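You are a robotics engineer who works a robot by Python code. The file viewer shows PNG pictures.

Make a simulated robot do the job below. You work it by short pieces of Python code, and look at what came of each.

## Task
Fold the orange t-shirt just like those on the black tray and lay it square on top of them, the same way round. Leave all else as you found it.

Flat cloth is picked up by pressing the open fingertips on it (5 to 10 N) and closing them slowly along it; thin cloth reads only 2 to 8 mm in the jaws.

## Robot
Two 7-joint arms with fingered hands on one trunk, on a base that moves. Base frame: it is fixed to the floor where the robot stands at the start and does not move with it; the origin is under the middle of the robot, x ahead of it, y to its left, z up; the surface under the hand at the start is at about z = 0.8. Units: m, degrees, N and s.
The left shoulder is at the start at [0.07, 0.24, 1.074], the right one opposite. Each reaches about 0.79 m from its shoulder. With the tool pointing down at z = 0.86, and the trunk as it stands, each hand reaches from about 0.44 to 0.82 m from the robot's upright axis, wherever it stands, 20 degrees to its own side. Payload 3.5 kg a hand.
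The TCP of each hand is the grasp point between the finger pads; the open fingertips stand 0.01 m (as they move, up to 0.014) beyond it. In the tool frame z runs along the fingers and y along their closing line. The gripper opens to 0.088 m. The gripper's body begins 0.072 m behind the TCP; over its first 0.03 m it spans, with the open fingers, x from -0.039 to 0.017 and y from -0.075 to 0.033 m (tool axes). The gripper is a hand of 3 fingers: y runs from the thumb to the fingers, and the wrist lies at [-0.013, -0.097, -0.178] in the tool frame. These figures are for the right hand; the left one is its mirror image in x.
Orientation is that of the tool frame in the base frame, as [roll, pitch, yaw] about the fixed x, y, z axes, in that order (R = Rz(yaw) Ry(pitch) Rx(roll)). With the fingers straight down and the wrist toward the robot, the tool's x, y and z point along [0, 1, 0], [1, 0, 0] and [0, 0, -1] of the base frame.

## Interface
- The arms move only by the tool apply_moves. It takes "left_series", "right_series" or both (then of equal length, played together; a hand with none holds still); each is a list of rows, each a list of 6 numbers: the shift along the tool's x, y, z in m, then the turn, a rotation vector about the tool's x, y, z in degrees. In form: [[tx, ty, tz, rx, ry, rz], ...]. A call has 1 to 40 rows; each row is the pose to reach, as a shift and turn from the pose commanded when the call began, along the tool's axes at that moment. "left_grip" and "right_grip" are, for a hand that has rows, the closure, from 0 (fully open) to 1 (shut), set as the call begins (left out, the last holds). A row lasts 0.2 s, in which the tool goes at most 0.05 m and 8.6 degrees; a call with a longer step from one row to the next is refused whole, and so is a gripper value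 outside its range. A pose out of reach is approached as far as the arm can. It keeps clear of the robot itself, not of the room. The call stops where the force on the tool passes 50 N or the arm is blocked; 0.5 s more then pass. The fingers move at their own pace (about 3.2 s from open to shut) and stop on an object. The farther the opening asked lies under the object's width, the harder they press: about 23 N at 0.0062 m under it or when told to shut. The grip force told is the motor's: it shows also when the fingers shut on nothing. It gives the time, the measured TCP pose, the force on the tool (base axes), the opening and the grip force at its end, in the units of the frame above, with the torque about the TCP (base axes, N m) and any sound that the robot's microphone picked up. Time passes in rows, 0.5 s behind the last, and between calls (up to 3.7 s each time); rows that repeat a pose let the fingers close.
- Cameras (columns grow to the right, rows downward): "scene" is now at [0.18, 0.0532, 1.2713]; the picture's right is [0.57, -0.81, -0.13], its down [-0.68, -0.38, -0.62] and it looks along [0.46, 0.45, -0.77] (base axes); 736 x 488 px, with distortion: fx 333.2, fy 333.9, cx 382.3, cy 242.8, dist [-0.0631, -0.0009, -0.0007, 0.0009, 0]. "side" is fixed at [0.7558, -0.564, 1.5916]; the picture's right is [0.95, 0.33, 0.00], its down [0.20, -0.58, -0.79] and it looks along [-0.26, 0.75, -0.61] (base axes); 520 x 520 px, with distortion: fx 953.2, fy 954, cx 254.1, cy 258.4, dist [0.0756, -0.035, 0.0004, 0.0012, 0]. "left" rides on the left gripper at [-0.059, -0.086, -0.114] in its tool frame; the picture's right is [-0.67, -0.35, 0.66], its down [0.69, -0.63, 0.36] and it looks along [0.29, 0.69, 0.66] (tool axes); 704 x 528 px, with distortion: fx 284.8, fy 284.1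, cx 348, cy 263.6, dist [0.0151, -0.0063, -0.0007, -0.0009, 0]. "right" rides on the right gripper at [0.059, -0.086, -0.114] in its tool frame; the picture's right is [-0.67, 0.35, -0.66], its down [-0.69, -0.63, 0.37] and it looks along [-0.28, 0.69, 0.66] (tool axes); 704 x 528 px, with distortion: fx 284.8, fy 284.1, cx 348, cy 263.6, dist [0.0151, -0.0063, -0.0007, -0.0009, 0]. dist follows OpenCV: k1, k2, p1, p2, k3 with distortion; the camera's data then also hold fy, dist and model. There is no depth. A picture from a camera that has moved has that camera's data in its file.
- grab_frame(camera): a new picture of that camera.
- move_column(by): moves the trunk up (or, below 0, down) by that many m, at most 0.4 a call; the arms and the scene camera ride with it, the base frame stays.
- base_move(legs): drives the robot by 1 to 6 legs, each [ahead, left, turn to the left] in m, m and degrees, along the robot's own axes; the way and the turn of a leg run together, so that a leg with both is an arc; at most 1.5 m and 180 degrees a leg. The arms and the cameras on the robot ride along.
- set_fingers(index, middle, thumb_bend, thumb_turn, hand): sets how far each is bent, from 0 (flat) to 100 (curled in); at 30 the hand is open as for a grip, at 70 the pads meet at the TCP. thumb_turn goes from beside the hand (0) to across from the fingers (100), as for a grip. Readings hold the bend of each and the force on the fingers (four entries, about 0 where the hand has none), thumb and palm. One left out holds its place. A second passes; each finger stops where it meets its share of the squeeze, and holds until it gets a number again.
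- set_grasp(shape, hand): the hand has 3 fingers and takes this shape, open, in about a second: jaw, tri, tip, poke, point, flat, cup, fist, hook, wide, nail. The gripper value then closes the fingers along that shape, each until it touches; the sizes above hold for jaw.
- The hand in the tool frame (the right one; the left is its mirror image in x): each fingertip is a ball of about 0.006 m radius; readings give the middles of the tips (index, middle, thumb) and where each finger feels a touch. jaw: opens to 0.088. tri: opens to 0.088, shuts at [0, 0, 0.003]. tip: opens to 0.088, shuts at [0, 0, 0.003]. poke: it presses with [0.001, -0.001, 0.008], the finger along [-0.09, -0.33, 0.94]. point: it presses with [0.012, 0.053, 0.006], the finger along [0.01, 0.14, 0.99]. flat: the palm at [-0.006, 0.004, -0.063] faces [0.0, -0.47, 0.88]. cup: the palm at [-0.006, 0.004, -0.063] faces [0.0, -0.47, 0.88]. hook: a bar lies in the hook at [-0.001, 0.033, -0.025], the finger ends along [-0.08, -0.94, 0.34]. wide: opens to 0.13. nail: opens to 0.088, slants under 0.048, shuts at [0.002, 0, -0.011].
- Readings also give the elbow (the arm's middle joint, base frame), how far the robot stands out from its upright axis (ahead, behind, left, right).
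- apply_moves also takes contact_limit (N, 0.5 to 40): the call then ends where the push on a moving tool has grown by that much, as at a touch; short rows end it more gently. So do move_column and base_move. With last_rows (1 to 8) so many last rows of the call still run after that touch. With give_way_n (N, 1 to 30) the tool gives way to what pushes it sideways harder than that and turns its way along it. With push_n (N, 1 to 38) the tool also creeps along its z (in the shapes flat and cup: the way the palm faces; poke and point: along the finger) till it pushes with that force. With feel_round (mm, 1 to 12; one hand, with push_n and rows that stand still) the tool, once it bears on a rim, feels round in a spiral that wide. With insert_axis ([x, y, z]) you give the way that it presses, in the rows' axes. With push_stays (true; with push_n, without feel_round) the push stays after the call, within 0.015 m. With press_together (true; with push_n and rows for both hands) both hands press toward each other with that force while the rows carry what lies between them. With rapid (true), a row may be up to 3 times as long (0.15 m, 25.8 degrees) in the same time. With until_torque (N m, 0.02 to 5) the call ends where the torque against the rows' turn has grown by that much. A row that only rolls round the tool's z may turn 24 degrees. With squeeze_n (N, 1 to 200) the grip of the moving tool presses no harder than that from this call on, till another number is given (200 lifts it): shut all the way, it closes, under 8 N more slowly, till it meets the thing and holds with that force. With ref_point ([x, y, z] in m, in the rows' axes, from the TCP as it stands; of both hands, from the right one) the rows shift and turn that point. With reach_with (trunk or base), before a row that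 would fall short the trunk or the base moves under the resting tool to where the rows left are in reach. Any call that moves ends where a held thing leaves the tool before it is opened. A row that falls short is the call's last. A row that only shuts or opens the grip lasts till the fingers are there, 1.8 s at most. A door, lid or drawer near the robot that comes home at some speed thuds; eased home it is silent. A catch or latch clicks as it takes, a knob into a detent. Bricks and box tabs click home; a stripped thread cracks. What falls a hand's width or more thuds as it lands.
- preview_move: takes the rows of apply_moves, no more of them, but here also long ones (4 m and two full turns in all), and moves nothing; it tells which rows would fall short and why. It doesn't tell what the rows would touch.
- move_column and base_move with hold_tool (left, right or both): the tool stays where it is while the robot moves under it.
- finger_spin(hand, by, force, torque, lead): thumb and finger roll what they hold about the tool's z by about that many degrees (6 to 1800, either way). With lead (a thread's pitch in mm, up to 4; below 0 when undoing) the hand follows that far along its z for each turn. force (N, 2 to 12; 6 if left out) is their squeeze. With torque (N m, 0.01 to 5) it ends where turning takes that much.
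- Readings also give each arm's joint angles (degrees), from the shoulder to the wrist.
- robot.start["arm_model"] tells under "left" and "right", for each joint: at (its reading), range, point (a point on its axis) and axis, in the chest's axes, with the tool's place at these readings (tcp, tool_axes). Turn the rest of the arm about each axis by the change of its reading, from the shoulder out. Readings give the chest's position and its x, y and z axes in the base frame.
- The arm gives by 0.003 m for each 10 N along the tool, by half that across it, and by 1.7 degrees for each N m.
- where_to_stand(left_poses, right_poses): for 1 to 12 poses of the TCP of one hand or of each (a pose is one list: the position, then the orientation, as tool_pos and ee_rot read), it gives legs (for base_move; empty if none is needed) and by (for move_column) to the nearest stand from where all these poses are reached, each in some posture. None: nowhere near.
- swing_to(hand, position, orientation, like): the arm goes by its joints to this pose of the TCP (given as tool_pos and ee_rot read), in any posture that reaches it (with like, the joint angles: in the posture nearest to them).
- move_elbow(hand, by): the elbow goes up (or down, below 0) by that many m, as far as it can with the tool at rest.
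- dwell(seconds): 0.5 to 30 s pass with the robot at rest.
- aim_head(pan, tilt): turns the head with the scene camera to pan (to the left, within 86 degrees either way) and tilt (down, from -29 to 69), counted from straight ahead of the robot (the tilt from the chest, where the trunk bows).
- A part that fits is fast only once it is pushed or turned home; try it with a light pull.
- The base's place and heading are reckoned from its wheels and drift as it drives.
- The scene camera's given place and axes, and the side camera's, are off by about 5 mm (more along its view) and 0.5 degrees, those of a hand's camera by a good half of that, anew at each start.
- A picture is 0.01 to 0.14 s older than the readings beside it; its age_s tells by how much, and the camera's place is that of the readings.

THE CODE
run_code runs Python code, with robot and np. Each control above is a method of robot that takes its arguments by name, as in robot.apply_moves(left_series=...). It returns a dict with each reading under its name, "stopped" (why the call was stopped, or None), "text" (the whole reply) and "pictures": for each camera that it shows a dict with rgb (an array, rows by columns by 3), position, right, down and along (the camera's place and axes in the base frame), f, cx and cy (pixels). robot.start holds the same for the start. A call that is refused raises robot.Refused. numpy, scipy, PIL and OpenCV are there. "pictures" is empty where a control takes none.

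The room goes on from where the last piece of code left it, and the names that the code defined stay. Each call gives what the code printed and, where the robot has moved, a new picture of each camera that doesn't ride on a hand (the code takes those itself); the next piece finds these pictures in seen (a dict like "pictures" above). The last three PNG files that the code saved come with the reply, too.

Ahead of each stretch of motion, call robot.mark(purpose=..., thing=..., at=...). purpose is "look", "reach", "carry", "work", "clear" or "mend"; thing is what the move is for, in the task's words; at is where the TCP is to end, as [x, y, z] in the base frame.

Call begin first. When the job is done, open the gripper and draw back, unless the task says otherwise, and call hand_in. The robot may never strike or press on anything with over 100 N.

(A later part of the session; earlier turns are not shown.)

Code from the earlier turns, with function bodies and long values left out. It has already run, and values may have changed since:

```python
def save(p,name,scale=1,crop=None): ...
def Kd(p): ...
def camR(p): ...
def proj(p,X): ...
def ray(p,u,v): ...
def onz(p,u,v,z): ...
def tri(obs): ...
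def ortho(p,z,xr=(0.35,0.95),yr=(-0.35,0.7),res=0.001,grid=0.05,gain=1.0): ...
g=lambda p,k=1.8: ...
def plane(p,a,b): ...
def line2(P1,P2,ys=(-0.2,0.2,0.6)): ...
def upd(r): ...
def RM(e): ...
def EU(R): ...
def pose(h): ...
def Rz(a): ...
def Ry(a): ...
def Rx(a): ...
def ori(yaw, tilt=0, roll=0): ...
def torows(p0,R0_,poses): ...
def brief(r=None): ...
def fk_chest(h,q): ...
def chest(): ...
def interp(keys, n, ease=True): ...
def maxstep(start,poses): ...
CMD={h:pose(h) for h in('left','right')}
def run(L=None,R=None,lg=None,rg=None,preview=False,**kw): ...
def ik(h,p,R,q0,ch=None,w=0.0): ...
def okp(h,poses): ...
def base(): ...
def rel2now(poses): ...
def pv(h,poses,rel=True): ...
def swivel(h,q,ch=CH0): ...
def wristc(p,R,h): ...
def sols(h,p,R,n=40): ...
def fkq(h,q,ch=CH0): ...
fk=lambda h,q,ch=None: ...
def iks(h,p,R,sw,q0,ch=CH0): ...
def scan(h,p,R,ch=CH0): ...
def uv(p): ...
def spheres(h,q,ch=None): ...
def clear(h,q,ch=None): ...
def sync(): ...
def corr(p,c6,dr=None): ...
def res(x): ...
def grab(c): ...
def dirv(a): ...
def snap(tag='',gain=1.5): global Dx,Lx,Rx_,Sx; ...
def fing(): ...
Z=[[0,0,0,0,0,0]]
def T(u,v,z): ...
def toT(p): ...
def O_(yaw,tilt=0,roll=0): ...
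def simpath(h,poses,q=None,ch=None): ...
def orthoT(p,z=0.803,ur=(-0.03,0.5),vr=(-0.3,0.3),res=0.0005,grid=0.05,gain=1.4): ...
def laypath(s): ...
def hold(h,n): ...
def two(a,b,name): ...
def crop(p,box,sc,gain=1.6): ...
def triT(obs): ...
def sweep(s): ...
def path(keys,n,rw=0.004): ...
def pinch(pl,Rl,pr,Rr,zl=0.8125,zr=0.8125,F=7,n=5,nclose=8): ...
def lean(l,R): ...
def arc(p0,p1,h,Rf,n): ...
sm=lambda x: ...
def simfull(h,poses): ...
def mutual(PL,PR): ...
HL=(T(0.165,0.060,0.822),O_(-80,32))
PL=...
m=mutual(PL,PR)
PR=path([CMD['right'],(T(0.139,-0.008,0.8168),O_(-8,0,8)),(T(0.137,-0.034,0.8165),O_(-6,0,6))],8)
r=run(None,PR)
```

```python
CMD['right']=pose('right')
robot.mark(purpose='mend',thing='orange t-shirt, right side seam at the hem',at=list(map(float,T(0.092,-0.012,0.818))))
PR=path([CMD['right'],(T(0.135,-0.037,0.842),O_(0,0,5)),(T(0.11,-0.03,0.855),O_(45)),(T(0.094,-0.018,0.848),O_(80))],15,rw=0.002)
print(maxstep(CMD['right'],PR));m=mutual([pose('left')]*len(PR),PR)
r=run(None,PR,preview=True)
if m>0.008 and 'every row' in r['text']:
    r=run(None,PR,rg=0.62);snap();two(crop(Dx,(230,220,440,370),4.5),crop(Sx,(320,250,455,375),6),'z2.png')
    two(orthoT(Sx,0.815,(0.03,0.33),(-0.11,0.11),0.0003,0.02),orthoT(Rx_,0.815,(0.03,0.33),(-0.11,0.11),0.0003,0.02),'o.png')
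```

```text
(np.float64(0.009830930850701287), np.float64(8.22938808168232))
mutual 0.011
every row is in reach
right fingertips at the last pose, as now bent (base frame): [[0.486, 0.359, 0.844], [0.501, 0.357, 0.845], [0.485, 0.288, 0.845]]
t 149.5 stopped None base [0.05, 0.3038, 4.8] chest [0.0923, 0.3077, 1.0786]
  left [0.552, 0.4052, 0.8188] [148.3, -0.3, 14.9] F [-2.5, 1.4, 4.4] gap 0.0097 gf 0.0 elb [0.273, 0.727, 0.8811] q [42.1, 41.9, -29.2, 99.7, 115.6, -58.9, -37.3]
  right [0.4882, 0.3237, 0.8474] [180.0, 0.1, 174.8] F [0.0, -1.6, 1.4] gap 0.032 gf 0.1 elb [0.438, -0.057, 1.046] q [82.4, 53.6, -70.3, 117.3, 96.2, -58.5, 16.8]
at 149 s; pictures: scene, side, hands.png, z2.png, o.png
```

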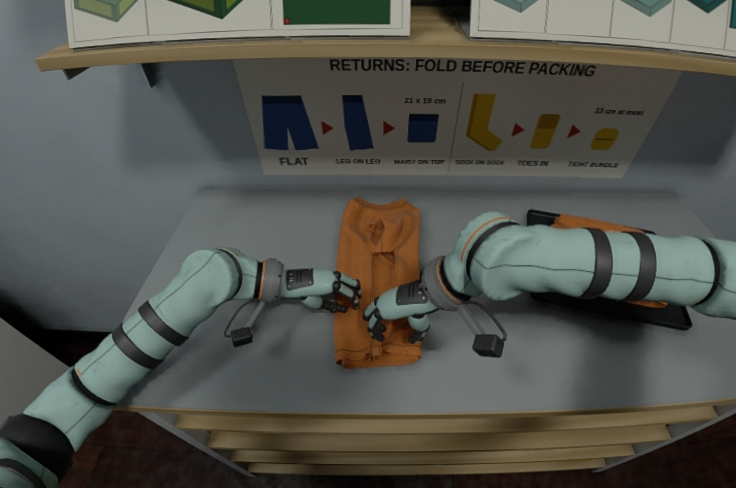

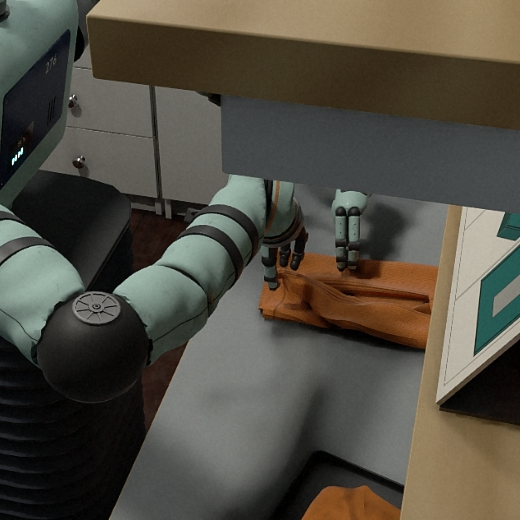

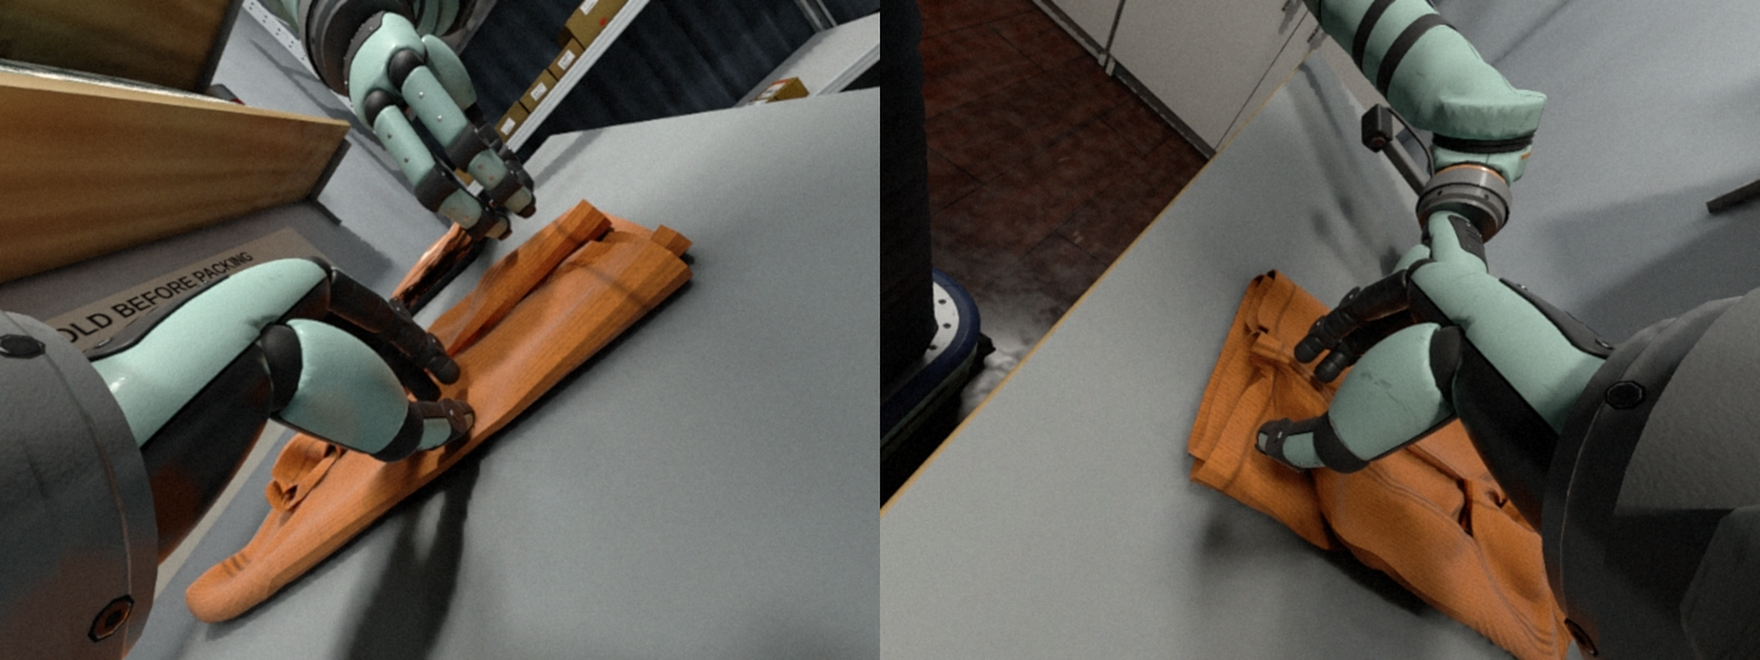

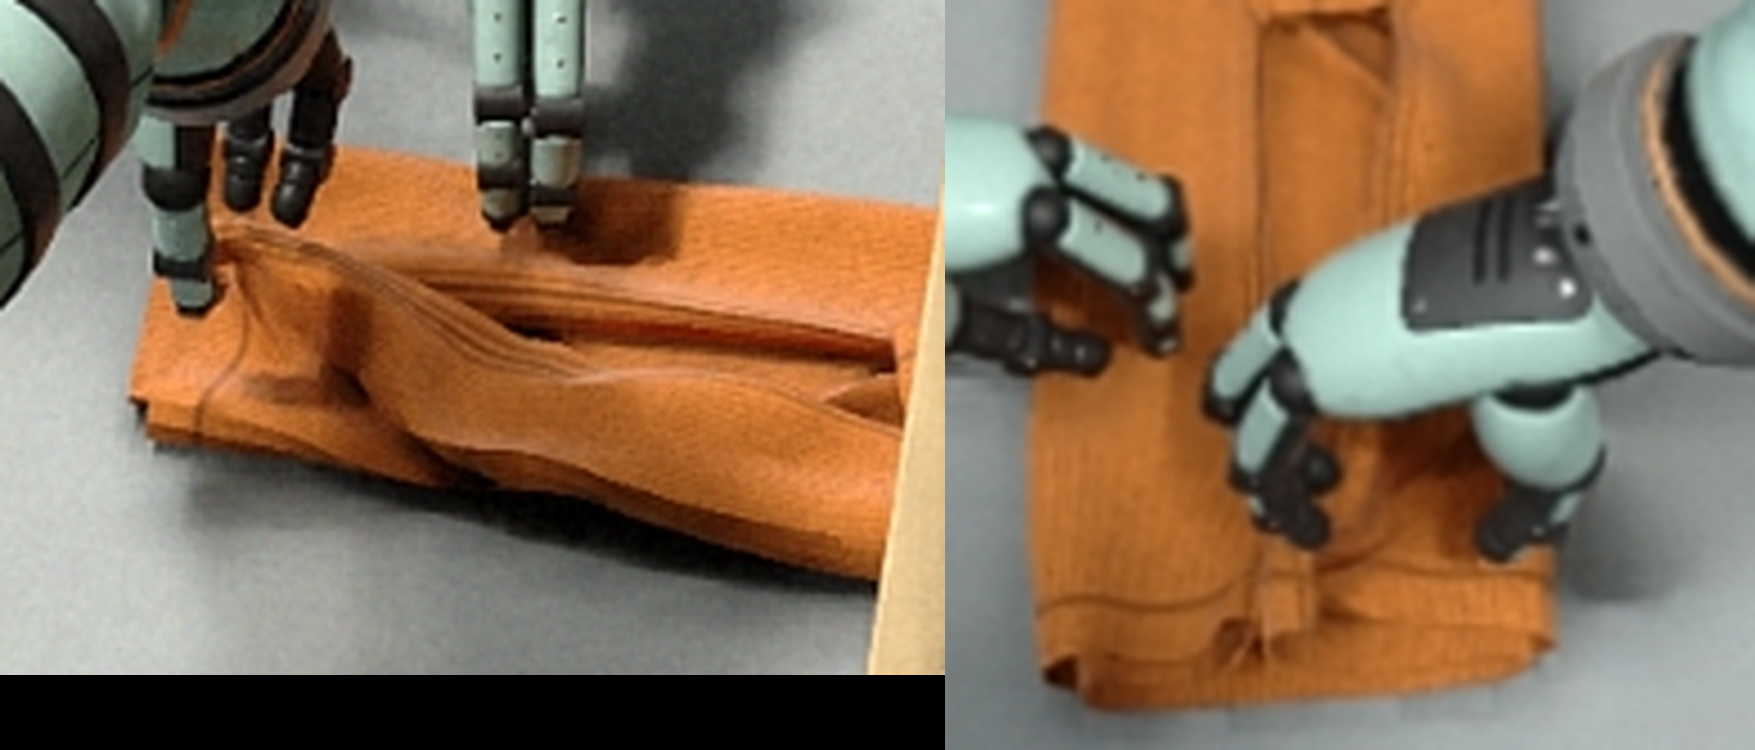

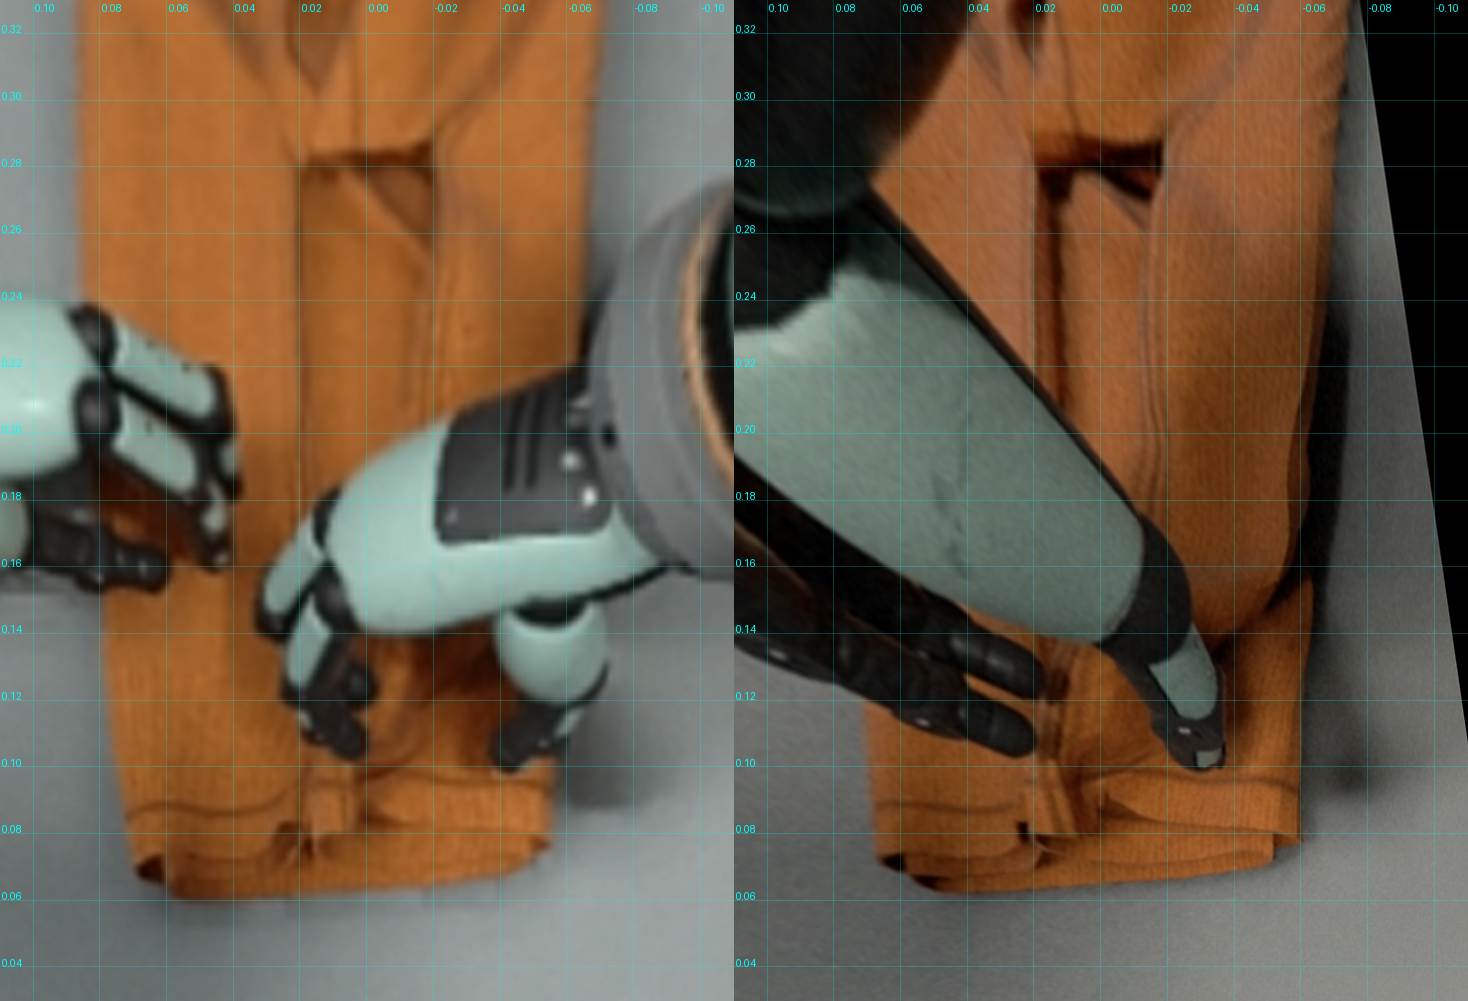

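```python
print(triT([(Dx,278.9,270.7),(Sx,377.5,342.5)]))
CMD['right']=pose('right')
PR=path([CMD['right'],(T(0.093,0.004,0.842),O_(82)),(T(0.093,0.006,0.8225),O_(82))],6,rw=0.002)
r=run(None,PR,rg=0.70)
r=run(None,[PR[-1]]*7,rg=1.0);fing()
snap();two(crop(Dx,(230,220,440,370),4.5),crop(Sx,(320,250,455,375),6),'z2.png')
```

```text
(array([0.0896, 0.0081, 0.8299]), [array([ 2.3, -1.3]), array([1.1, 2.1])])
t 151.1 stopped None base [0.05, 0.3038, 4.8] chest [0.0922, 0.3078, 1.0786]
  left [0.5519, 0.4052, 0.8189] [148.3, -0.3, 14.9] F [-2.7, 0.9, 4.3] gap 0.0099 gf 0.1 elb [0.273, 0.727, 0.8811] q [42.1, 41.9, -29.2, 99.7, 115.6, -58.9, -37.3]
  right [0.4843, 0.3466, 0.8233] [-179.9, -0.1, 176.7] F [0.6, -3.8, 3.2] gap 0.0269 gf 0.1 elb [0.445, -0.034, 1.028] q [81.1, 48.1, -72.0, 113.7, 92.9, -57.8, 15.9]
t 154.0 stopped None base [0.05, 0.3038, 4.8] chest [0.0921, 0.3078, 1.0786]
  left [0.5518, 0.4053, 0.8189] [148.3, -0.3, 14.9] F [-2.8, 1.4, 4.6] gap 0.009 gf 0.0 elb [0.273, 0.727, 0.8811] q [42.1, 41.9, -29.2, 99.7, 115.6, -58.9, -37.3]
  right [0.4842, 0.3471, 0.8229] [-179.9, -0.1, 176.7] F [1.1, -4.0, 3.9] gap 0.0 gf 23.1 elb [0.445, -0.034, 1.027] q [81.1, 48.0, -72.0, 113.6, 92.8, -57.8, 16.0]
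    left ff [0.1, 0.0, 0.0, 0.0, 0.0, 0.0] tips [[-0.005, 0.0097, 0.002], [0.0088, 0.0103, 0.0032], [0.0004, -0.0115, 0.0029]]
    right ff [0.0, 0.0, 0.0, 0.0, 0.0, 0.0] tips [[0.006, 0.0016, 0.003], [-0.0097, 0.0001, 0.0025], [0.0013, -0.009, 0.0029]]
at 154 s; pictures: scene, side, hands.png, z2.png
```

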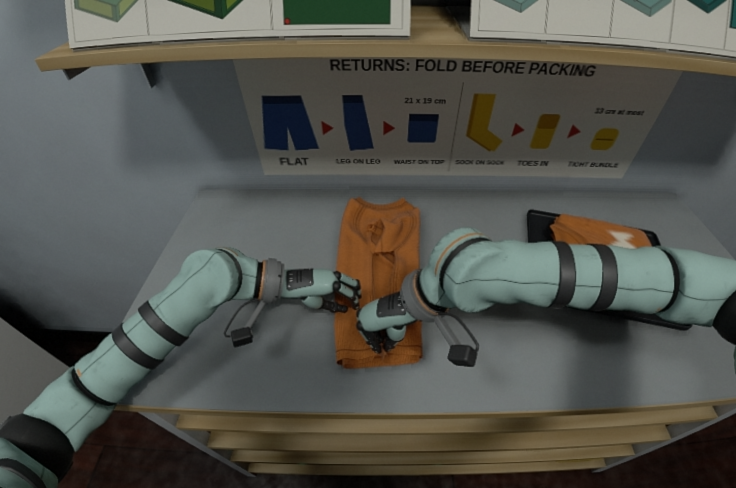

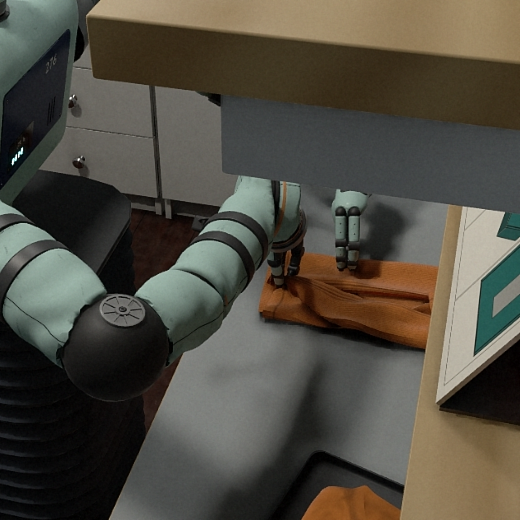

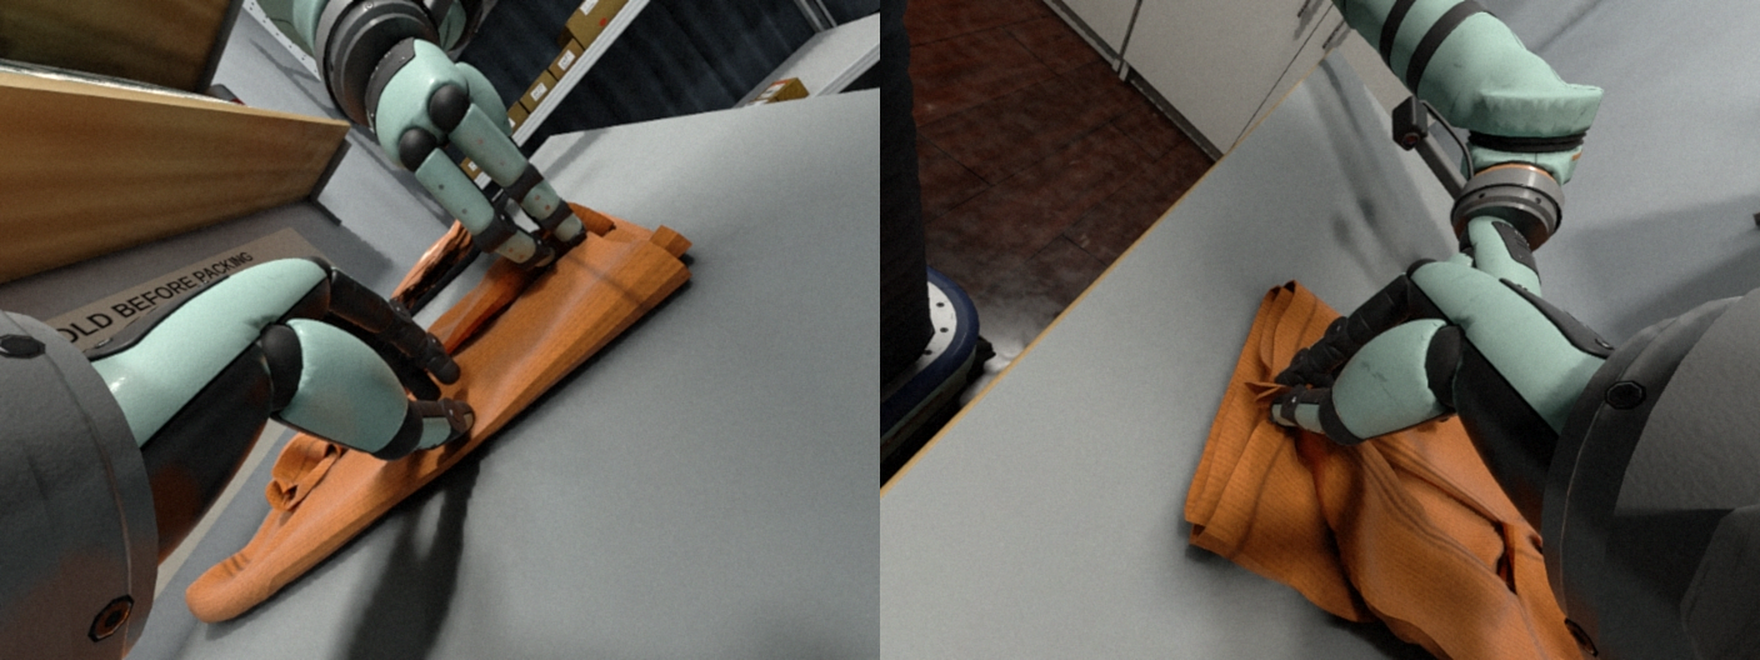

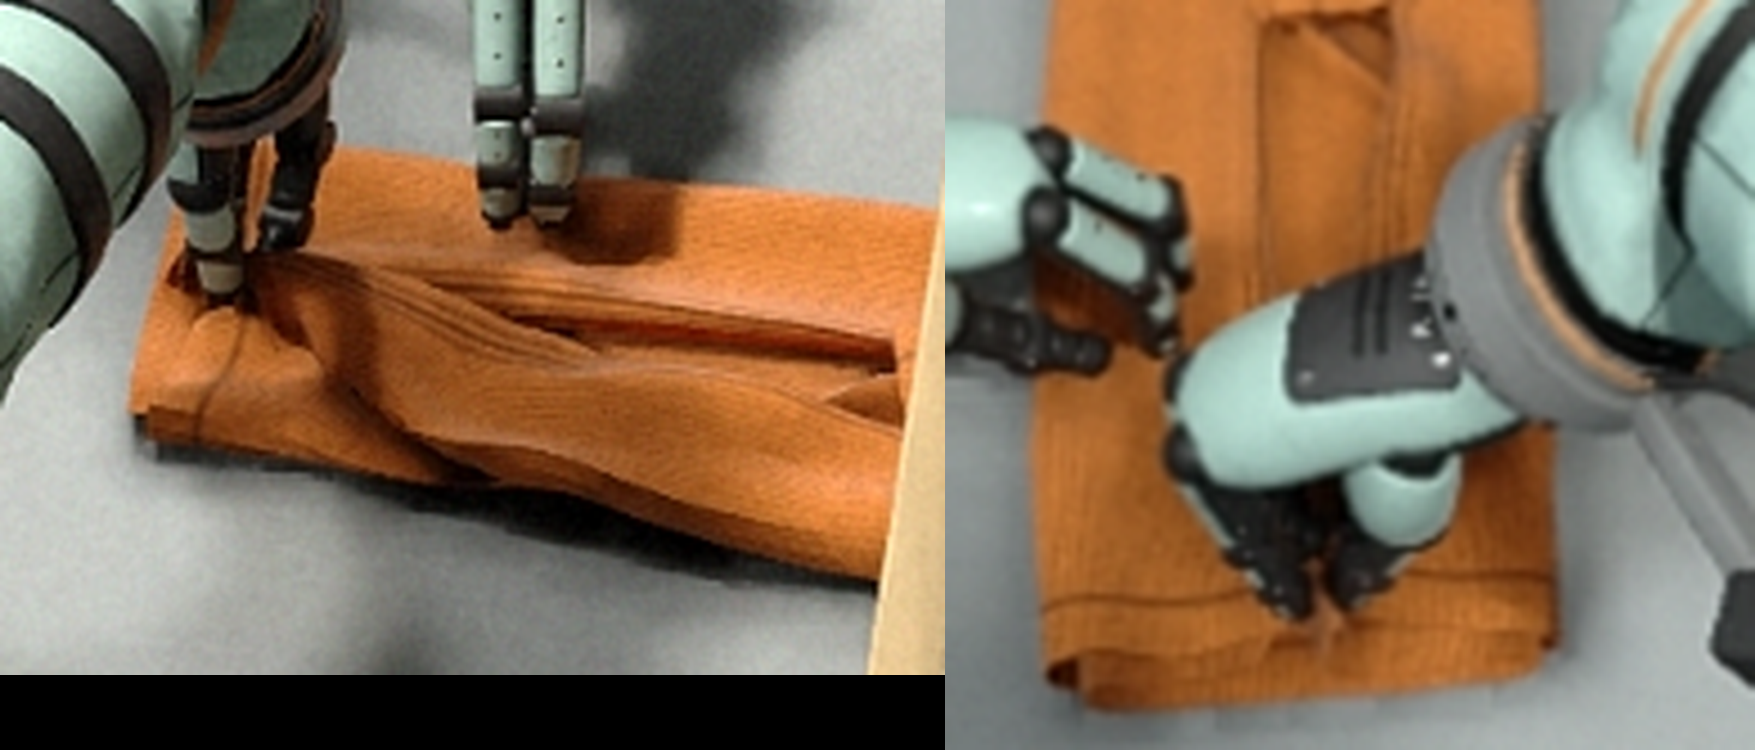

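```python
robot.mark(purpose='mend',thing='orange t-shirt: straighten the right flap',at=list(map(float,T(0.106,-0.115,0.832))))
PR=path([CMD['right'],(T(0.094,-0.015,0.852),O_(82,3)),(T(0.099,-0.065,0.866),O_(80,16)),(T(0.106,-0.115,0.834),O_(76,32))],14,rw=0.001)
simfull('right',PR)
r=run(None,PR);fing()
snap();two(crop(Dx,(230,220,440,400),4.5),crop(Sx,(320,190,485,375),4.4),'z2.png')
```

```text
right shelf 0.157 table 0.048 err 0.0 [ 38.  66. -39. 116. 127. -36. -48.]
t 158.2 stopped None base [0.05, 0.3038, 4.8] chest [0.0918, 0.3071, 1.0784]
  left [0.5518, 0.4048, 0.8188] [148.3, -0.3, 14.9] F [-2.9, 1.5, 4.4] gap 0.0097 gf 0.1 elb [0.274, 0.727, 0.881] q [42.1, 41.9, -29.2, 99.6, 115.7, -58.9, -37.3]
  right [0.5076, 0.2273, 0.8337] [147.9, -0.3, 170.8] F [1.5, -3.6, 0.6] gap 0.0 gf 23.4 elb [0.308, -0.17, 0.968] q [39.4, 68.1, -41.1, 116.9, 128.6, -33.9, -50.3]
    left ff [0.0, 0.0, 0.0, 0.0, 0.0, 0.1] tips [[-0.005, 0.0097, 0.002], [0.0088, 0.0103, 0.0032], [0.0003, -0.0113, 0.0017]]
    right ff [0.0, 0.1, 0.1, 0.0, 0.0, 0.0] tips [[0.006, 0.0016, 0.003], [-0.0103, -0.0026, 0.0026], [0.0013, -0.009, 0.0029]]
at 158 s; pictures: scene, side, hands.png, z2.png
```

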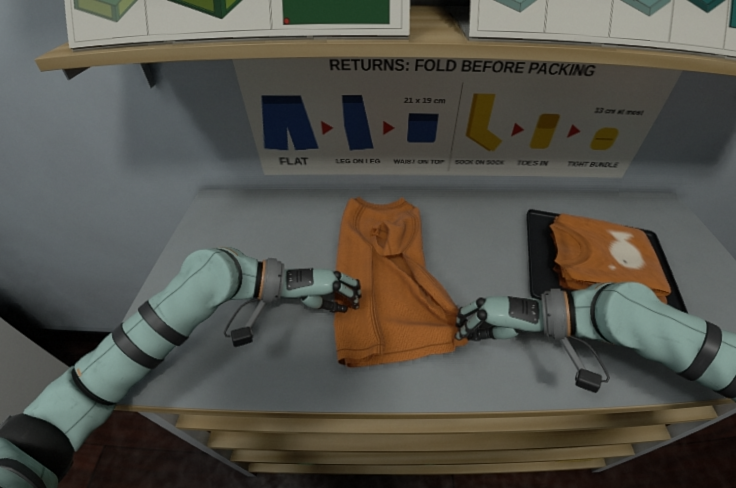

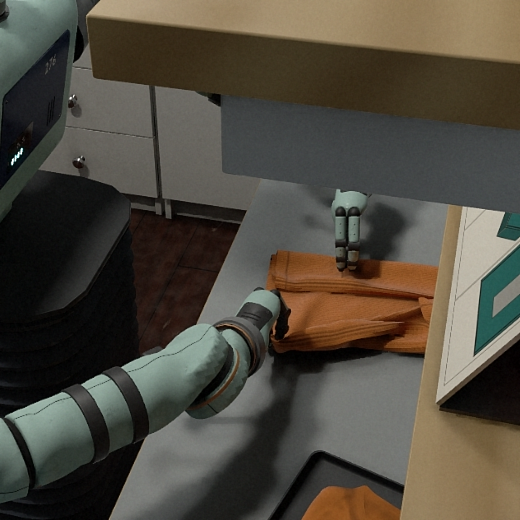

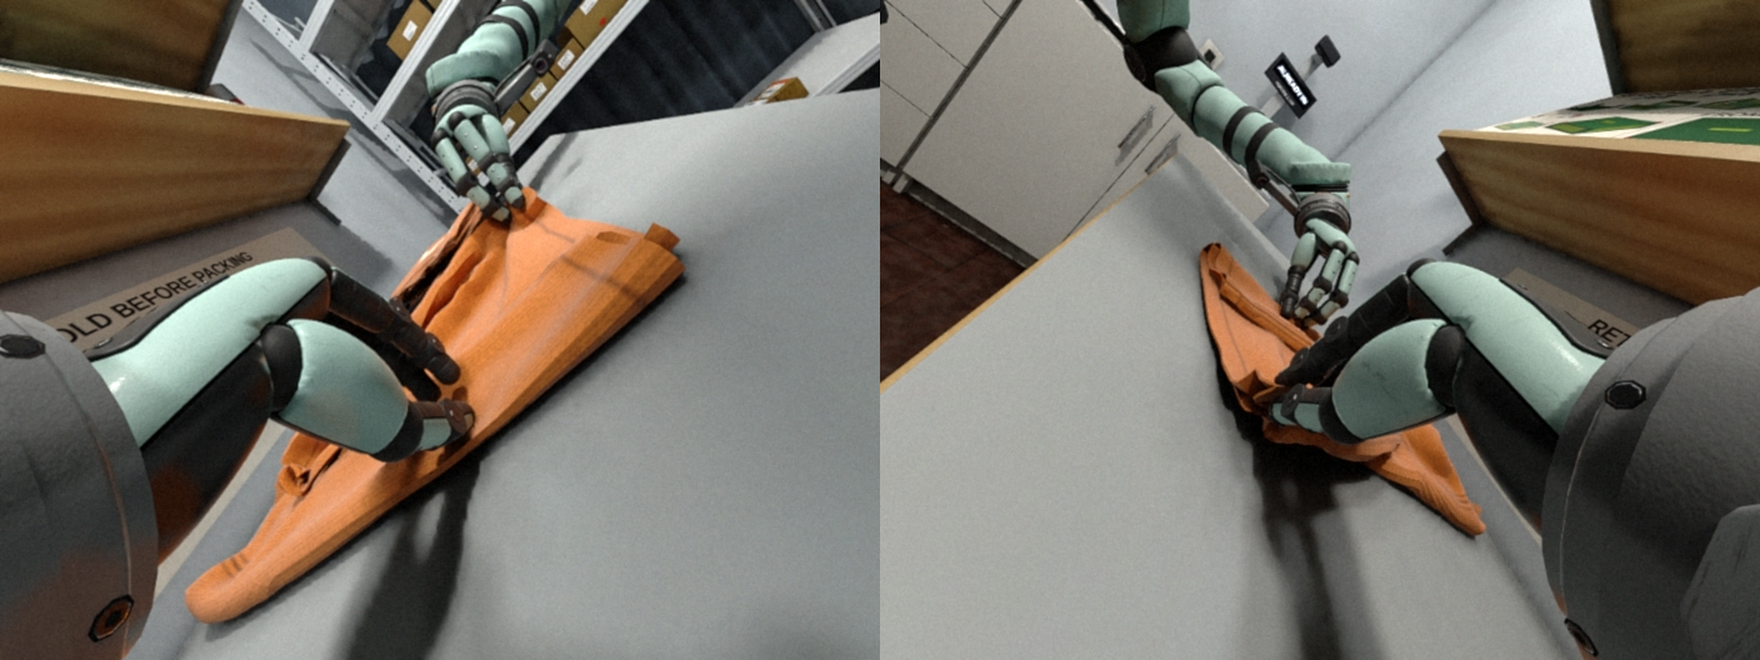

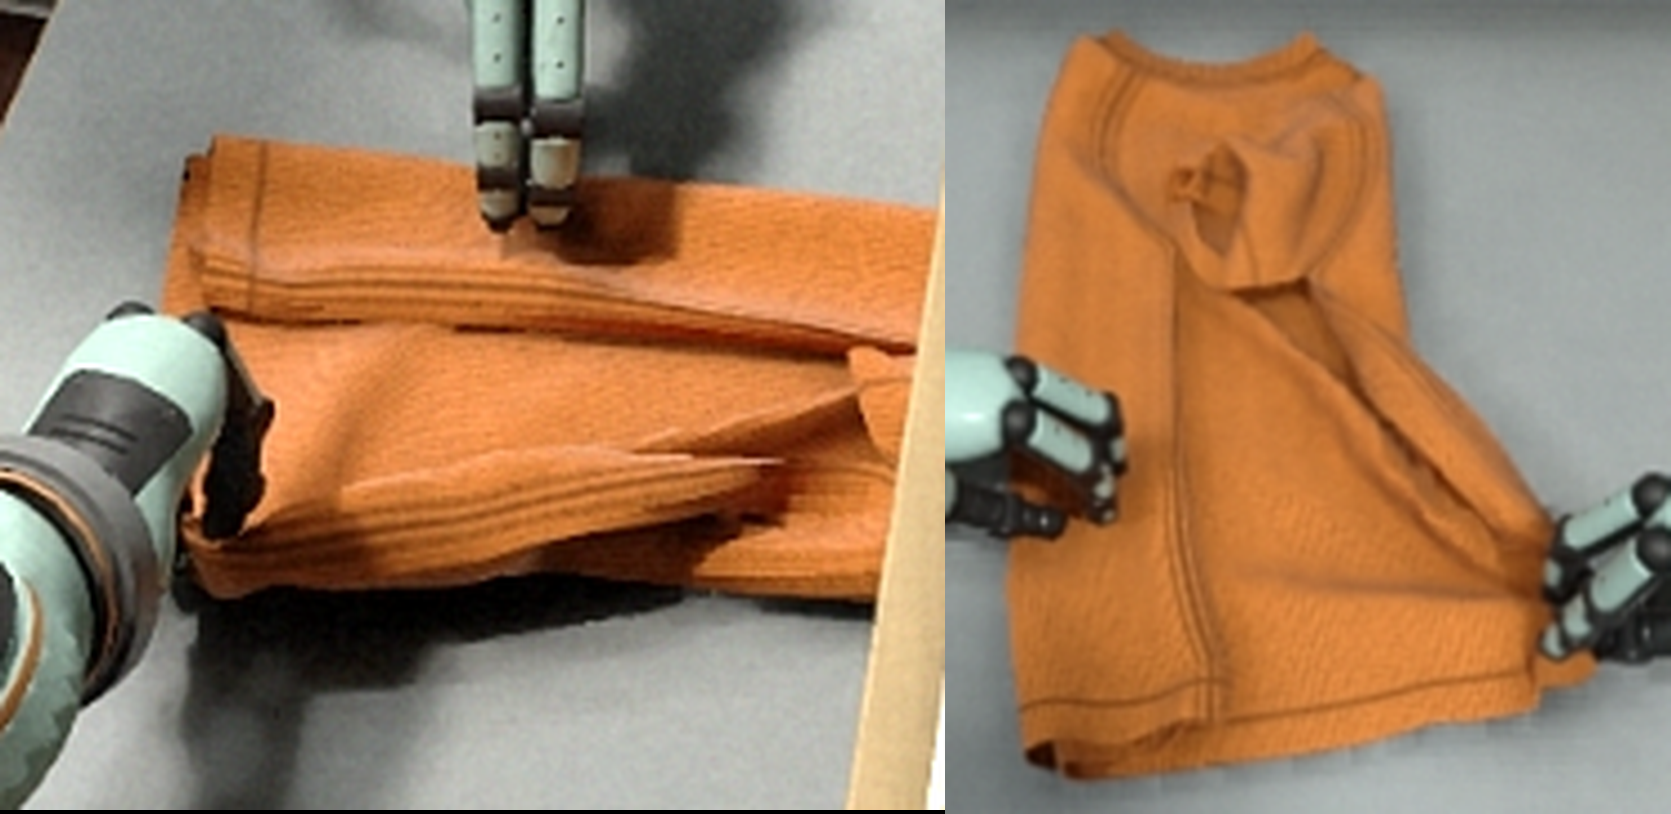

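```python
robot.mark(purpose='work',thing='orange t-shirt: fold the right side in',at=list(map(float,T(0.094,-0.036,0.822))))
PR=path([CMD['right'],(T(0.104,-0.112,0.822),O_(77,22)),(T(0.100,-0.092,0.838),O_(79,6)),(T(0.096,-0.062,0.840),O_(81,-8)),(T(0.093,-0.040,0.829),O_(82,-16)),(T(0.092,-0.037,0.823),O_(82,-18))],16,rw=0.0012)
print(maxstep(CMD['right'],PR));simfull('right',PR);m=mutual([pose('left')]*len(PR),PR)
r=run(None,PR,preview=True)
if m>0.005 and 'every row' in r['text']:
    r=run(None,PR);snap();two(crop(Dx,(230,220,440,400),4.5),crop(Sx,(320,190,485,375),4.4),'z2.png')
    two(orthoT(Sx,0.806,(0.03,0.33),(-0.11,0.11),0.0003,0.02),orthoT(Dx,0.803,(0.03,0.33),(-0.11,0.11),0.0003,0.02),'o.png')
```

```text
(np.float64(0.009050732689550835), np.float64(4.751816436569156))
right shelf 0.148 table 0.027 err 0.0 [ 89.  47. -77. 110. 104. -76.  22.]
mutual 0.029
every row is in reach
right fingertips at the last pose, as now bent (base frame): [[0.481, 0.304, 0.82], [0.497, 0.3, 0.821], [0.486, 0.294, 0.823]]
t 162.5 stopped None base [0.05, 0.3038, 4.8] chest [0.0922, 0.3077, 1.0786]
  left [0.5518, 0.405, 0.8188] [148.2, -0.3, 14.9] F [-2.8, 0.6, 4.4] gap 0.0094 gf 0.1 elb [0.273, 0.727, 0.881] q [42.0, 41.9, -29.2, 99.7, 115.6, -58.9, -37.3]
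  right [0.4871, 0.304, 0.8229] [-162.1, -0.3, 176.9] F [1.8, -3.9, 3.2] gap 0.0 gf 22.6 elb [0.457, -0.016, 1.07] q [91.2, 47.6, -79.4, 111.4, 104.5, -73.2, 21.8]
at 162 s; pictures: scene, side, hands.png, z2.png, o.png
```

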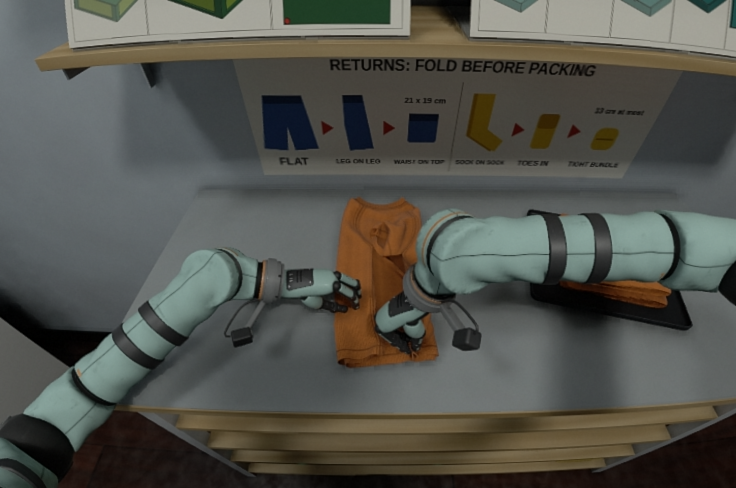

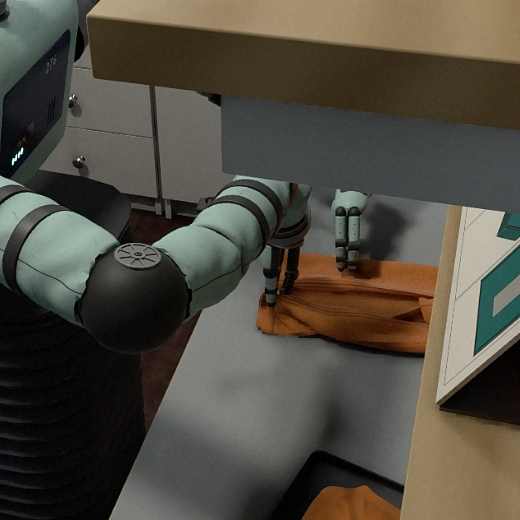

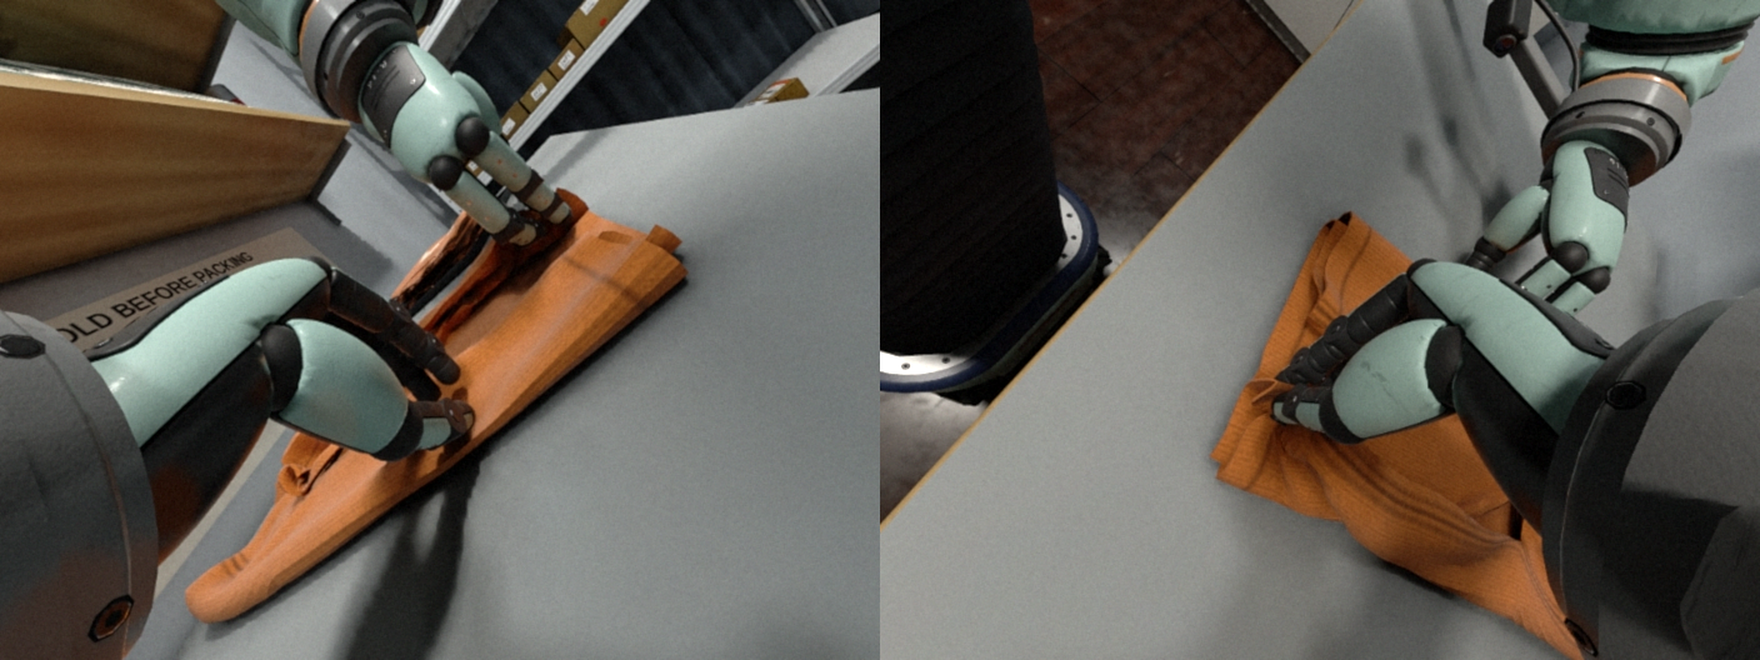

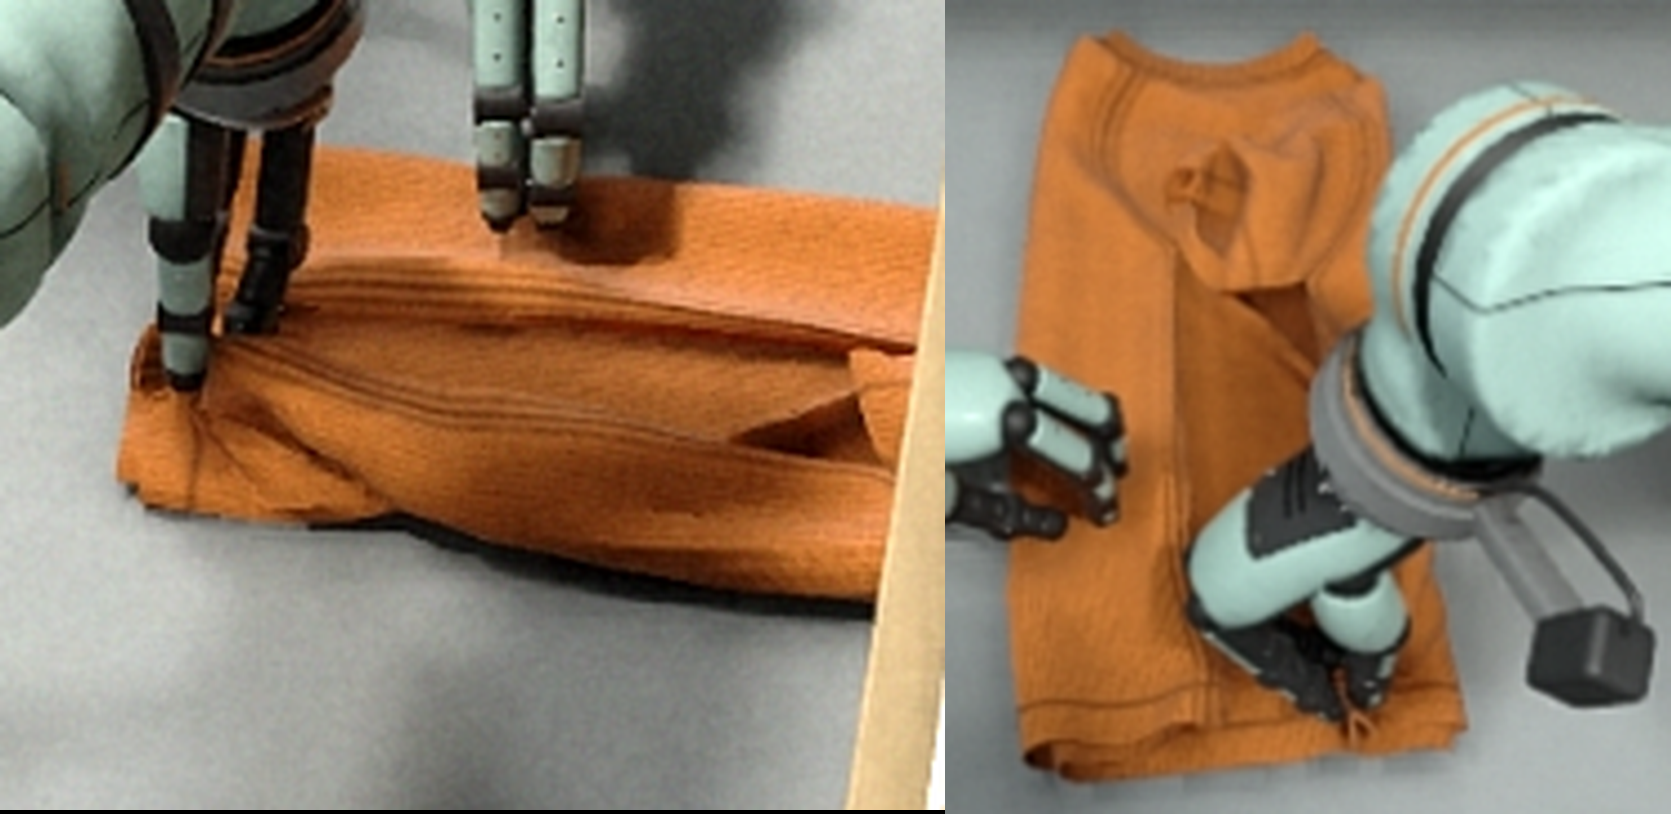

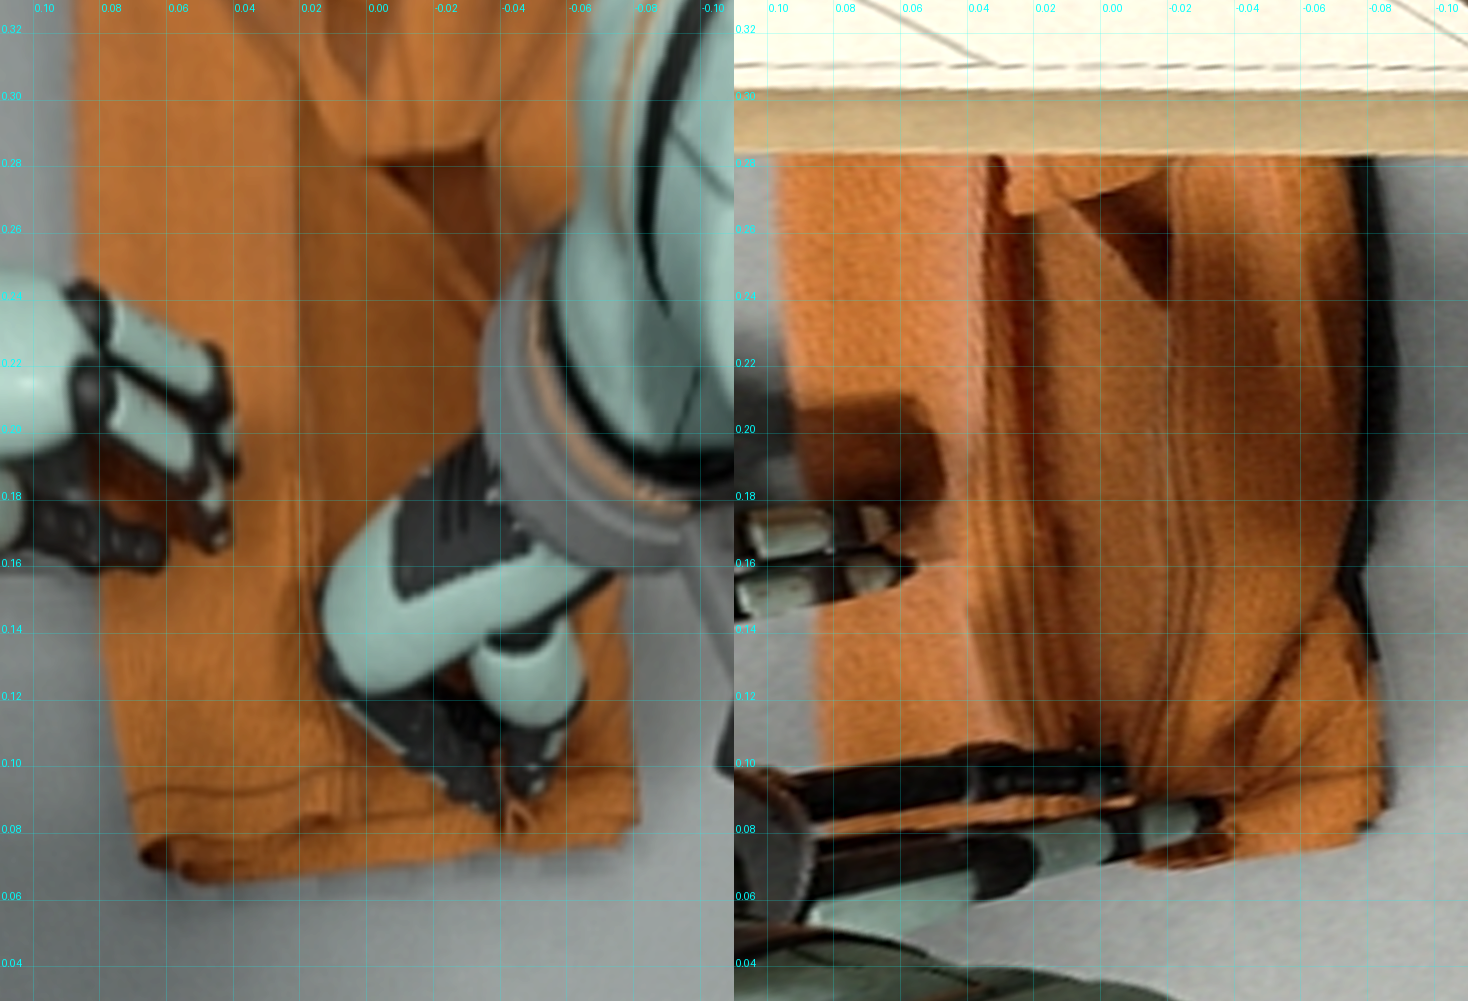

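```python
CMD['right']=pose('right')
PR=path([CMD['right'],(T(0.090,-0.027,0.821),O_(82,-18))],4)
r=run(None,PR)
robot.mark(purpose='clear',thing='orange t-shirt',at=list(map(float,T(0.22,-0.09,0.885))))
PR=[PR[-1]]*3+path([PR[-1],(T(0.090,-0.012,0.821),O_(82,-10)),(T(0.090,0.002,0.823),O_(82,-5))],6,rw=0.001)
r=run(None,PR,rg=0.8)
sync()
PL=path([CMD['left'],(T(0.166,0.066,0.845),O_(-78,30)),(T(0.2,0.11,0.88),O_(-50,15)),(T(0.25,0.13,0.885),O_(-25,10))],15,rw=0.002)
PR=path([CMD['right'],(T(0.092,0.0,0.85),O_(80,-2)),(T(0.17,-0.08,0.885),O_(50,5)),(T(0.25,-0.12,0.885),O_(25,10))],15,rw=0.002)
m=mutual(PL,PR);c=min(simfull('left',PL),simfull('right',PR));print(maxstep(CMD['left'],PL),maxstep(CMD['right'],PR))
r=run(PL,PR,preview=True)
if 'every row' in r['text'] and m>-0.005:
    r=run(PL,PR,lg=0.62,rg=0.62);snap();orthoT(Sx,0.808).save('o.png')
```

```text
t 163.7 stopped None base [0.05, 0.3038, 4.7] chest [0.0922, 0.3077, 1.0786]
  left [0.5518, 0.4048, 0.8189] [148.2, -0.3, 14.9] F [-2.6, 0.5, 4.8] gap 0.0092 gf 0.1 elb [0.273, 0.727, 0.881] q [42.1, 41.9, -29.2, 99.7, 115.6, -58.8, -37.3]
  right [0.4846, 0.3139, 0.8209] [-162.1, 0.2, 177.0] F [0.9, -2.9, -0.4] gap 0.0 gf 22.2 elb [0.46, -0.007, 1.069] q [91.6, 45.8, -79.8, 110.9, 103.2, -73.1, 23.4]
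t 166.5 stopped None base [0.05, 0.3038, 4.8] chest [0.0921, 0.3078, 1.0786]
  left [0.5518, 0.4047, 0.8188] [148.3, -0.3, 14.9] F [-2.3, 0.8, 5.4] gap 0.0092 gf 0.0 elb [0.273, 0.727, 0.881] q [42.1, 41.9, -29.2, 99.7, 115.5, -58.8, -37.3]
  right [0.4822, 0.3428, 0.8237] [-174.7, 0.1, 176.9] F [0.7, -2.9, -0.5] gap 0.0166 gf 0.0 elb [0.452, -0.023, 1.041] q [84.9, 46.8, -74.4, 112.9, 95.4, -62.6, 19.3]
mutual 0.024
left shelf 0.106 table 0.038 err 0.0 [ 60.  50. -36. 108.  68. -81.  57.]
right shelf 0.106 table 0.049 err 0.0 [ 79.  61. -65. 109.  67. -63.  68.]
(np.float64(0.013358030847645615), np.float64(5.930015372248608)) (np.float64(0.024958934867167125), np.float64(5.439873739279917))
every row is in reach
left fingertips at the last pose, as now bent (base frame): [[0.639, 0.476, 0.883], [0.644, 0.489, 0.883], [0.622, 0.488, 0.879]]
right fingertips at the last pose, as now bent (base frame): [[0.662, 0.246, 0.884], [0.669, 0.234, 0.884], [0.639, 0.227, 0.879]]
t 170.1 stopped None base [0.05, 0.3038, 4.8] chest [0.0928, 0.3073, 1.0785]
  left [0.6315, 0.4836, 0.8844] [170.0, 0.2, 69.9] F [-1.9, 0.4, -2.4] gap 0.0352 gf 0.1 elb [0.329, 0.748, 0.974] q [61.7, 52.4, -39.0, 109.0, 68.8, -78.9, 58.3]
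  right [0.6523, 0.2336, 0.8844] [169.9, -0.1, 119.9] F [-1.5, -2.6, 0.3] gap 0.0311 gf 0.0 elb [0.415, -0.097, 1.057] q [79.3, 62.2, -64.4, 109.6, 66.8, -63.1, 68.3]
at 170 s; pictures: scene, side, hands.png, o.png
```

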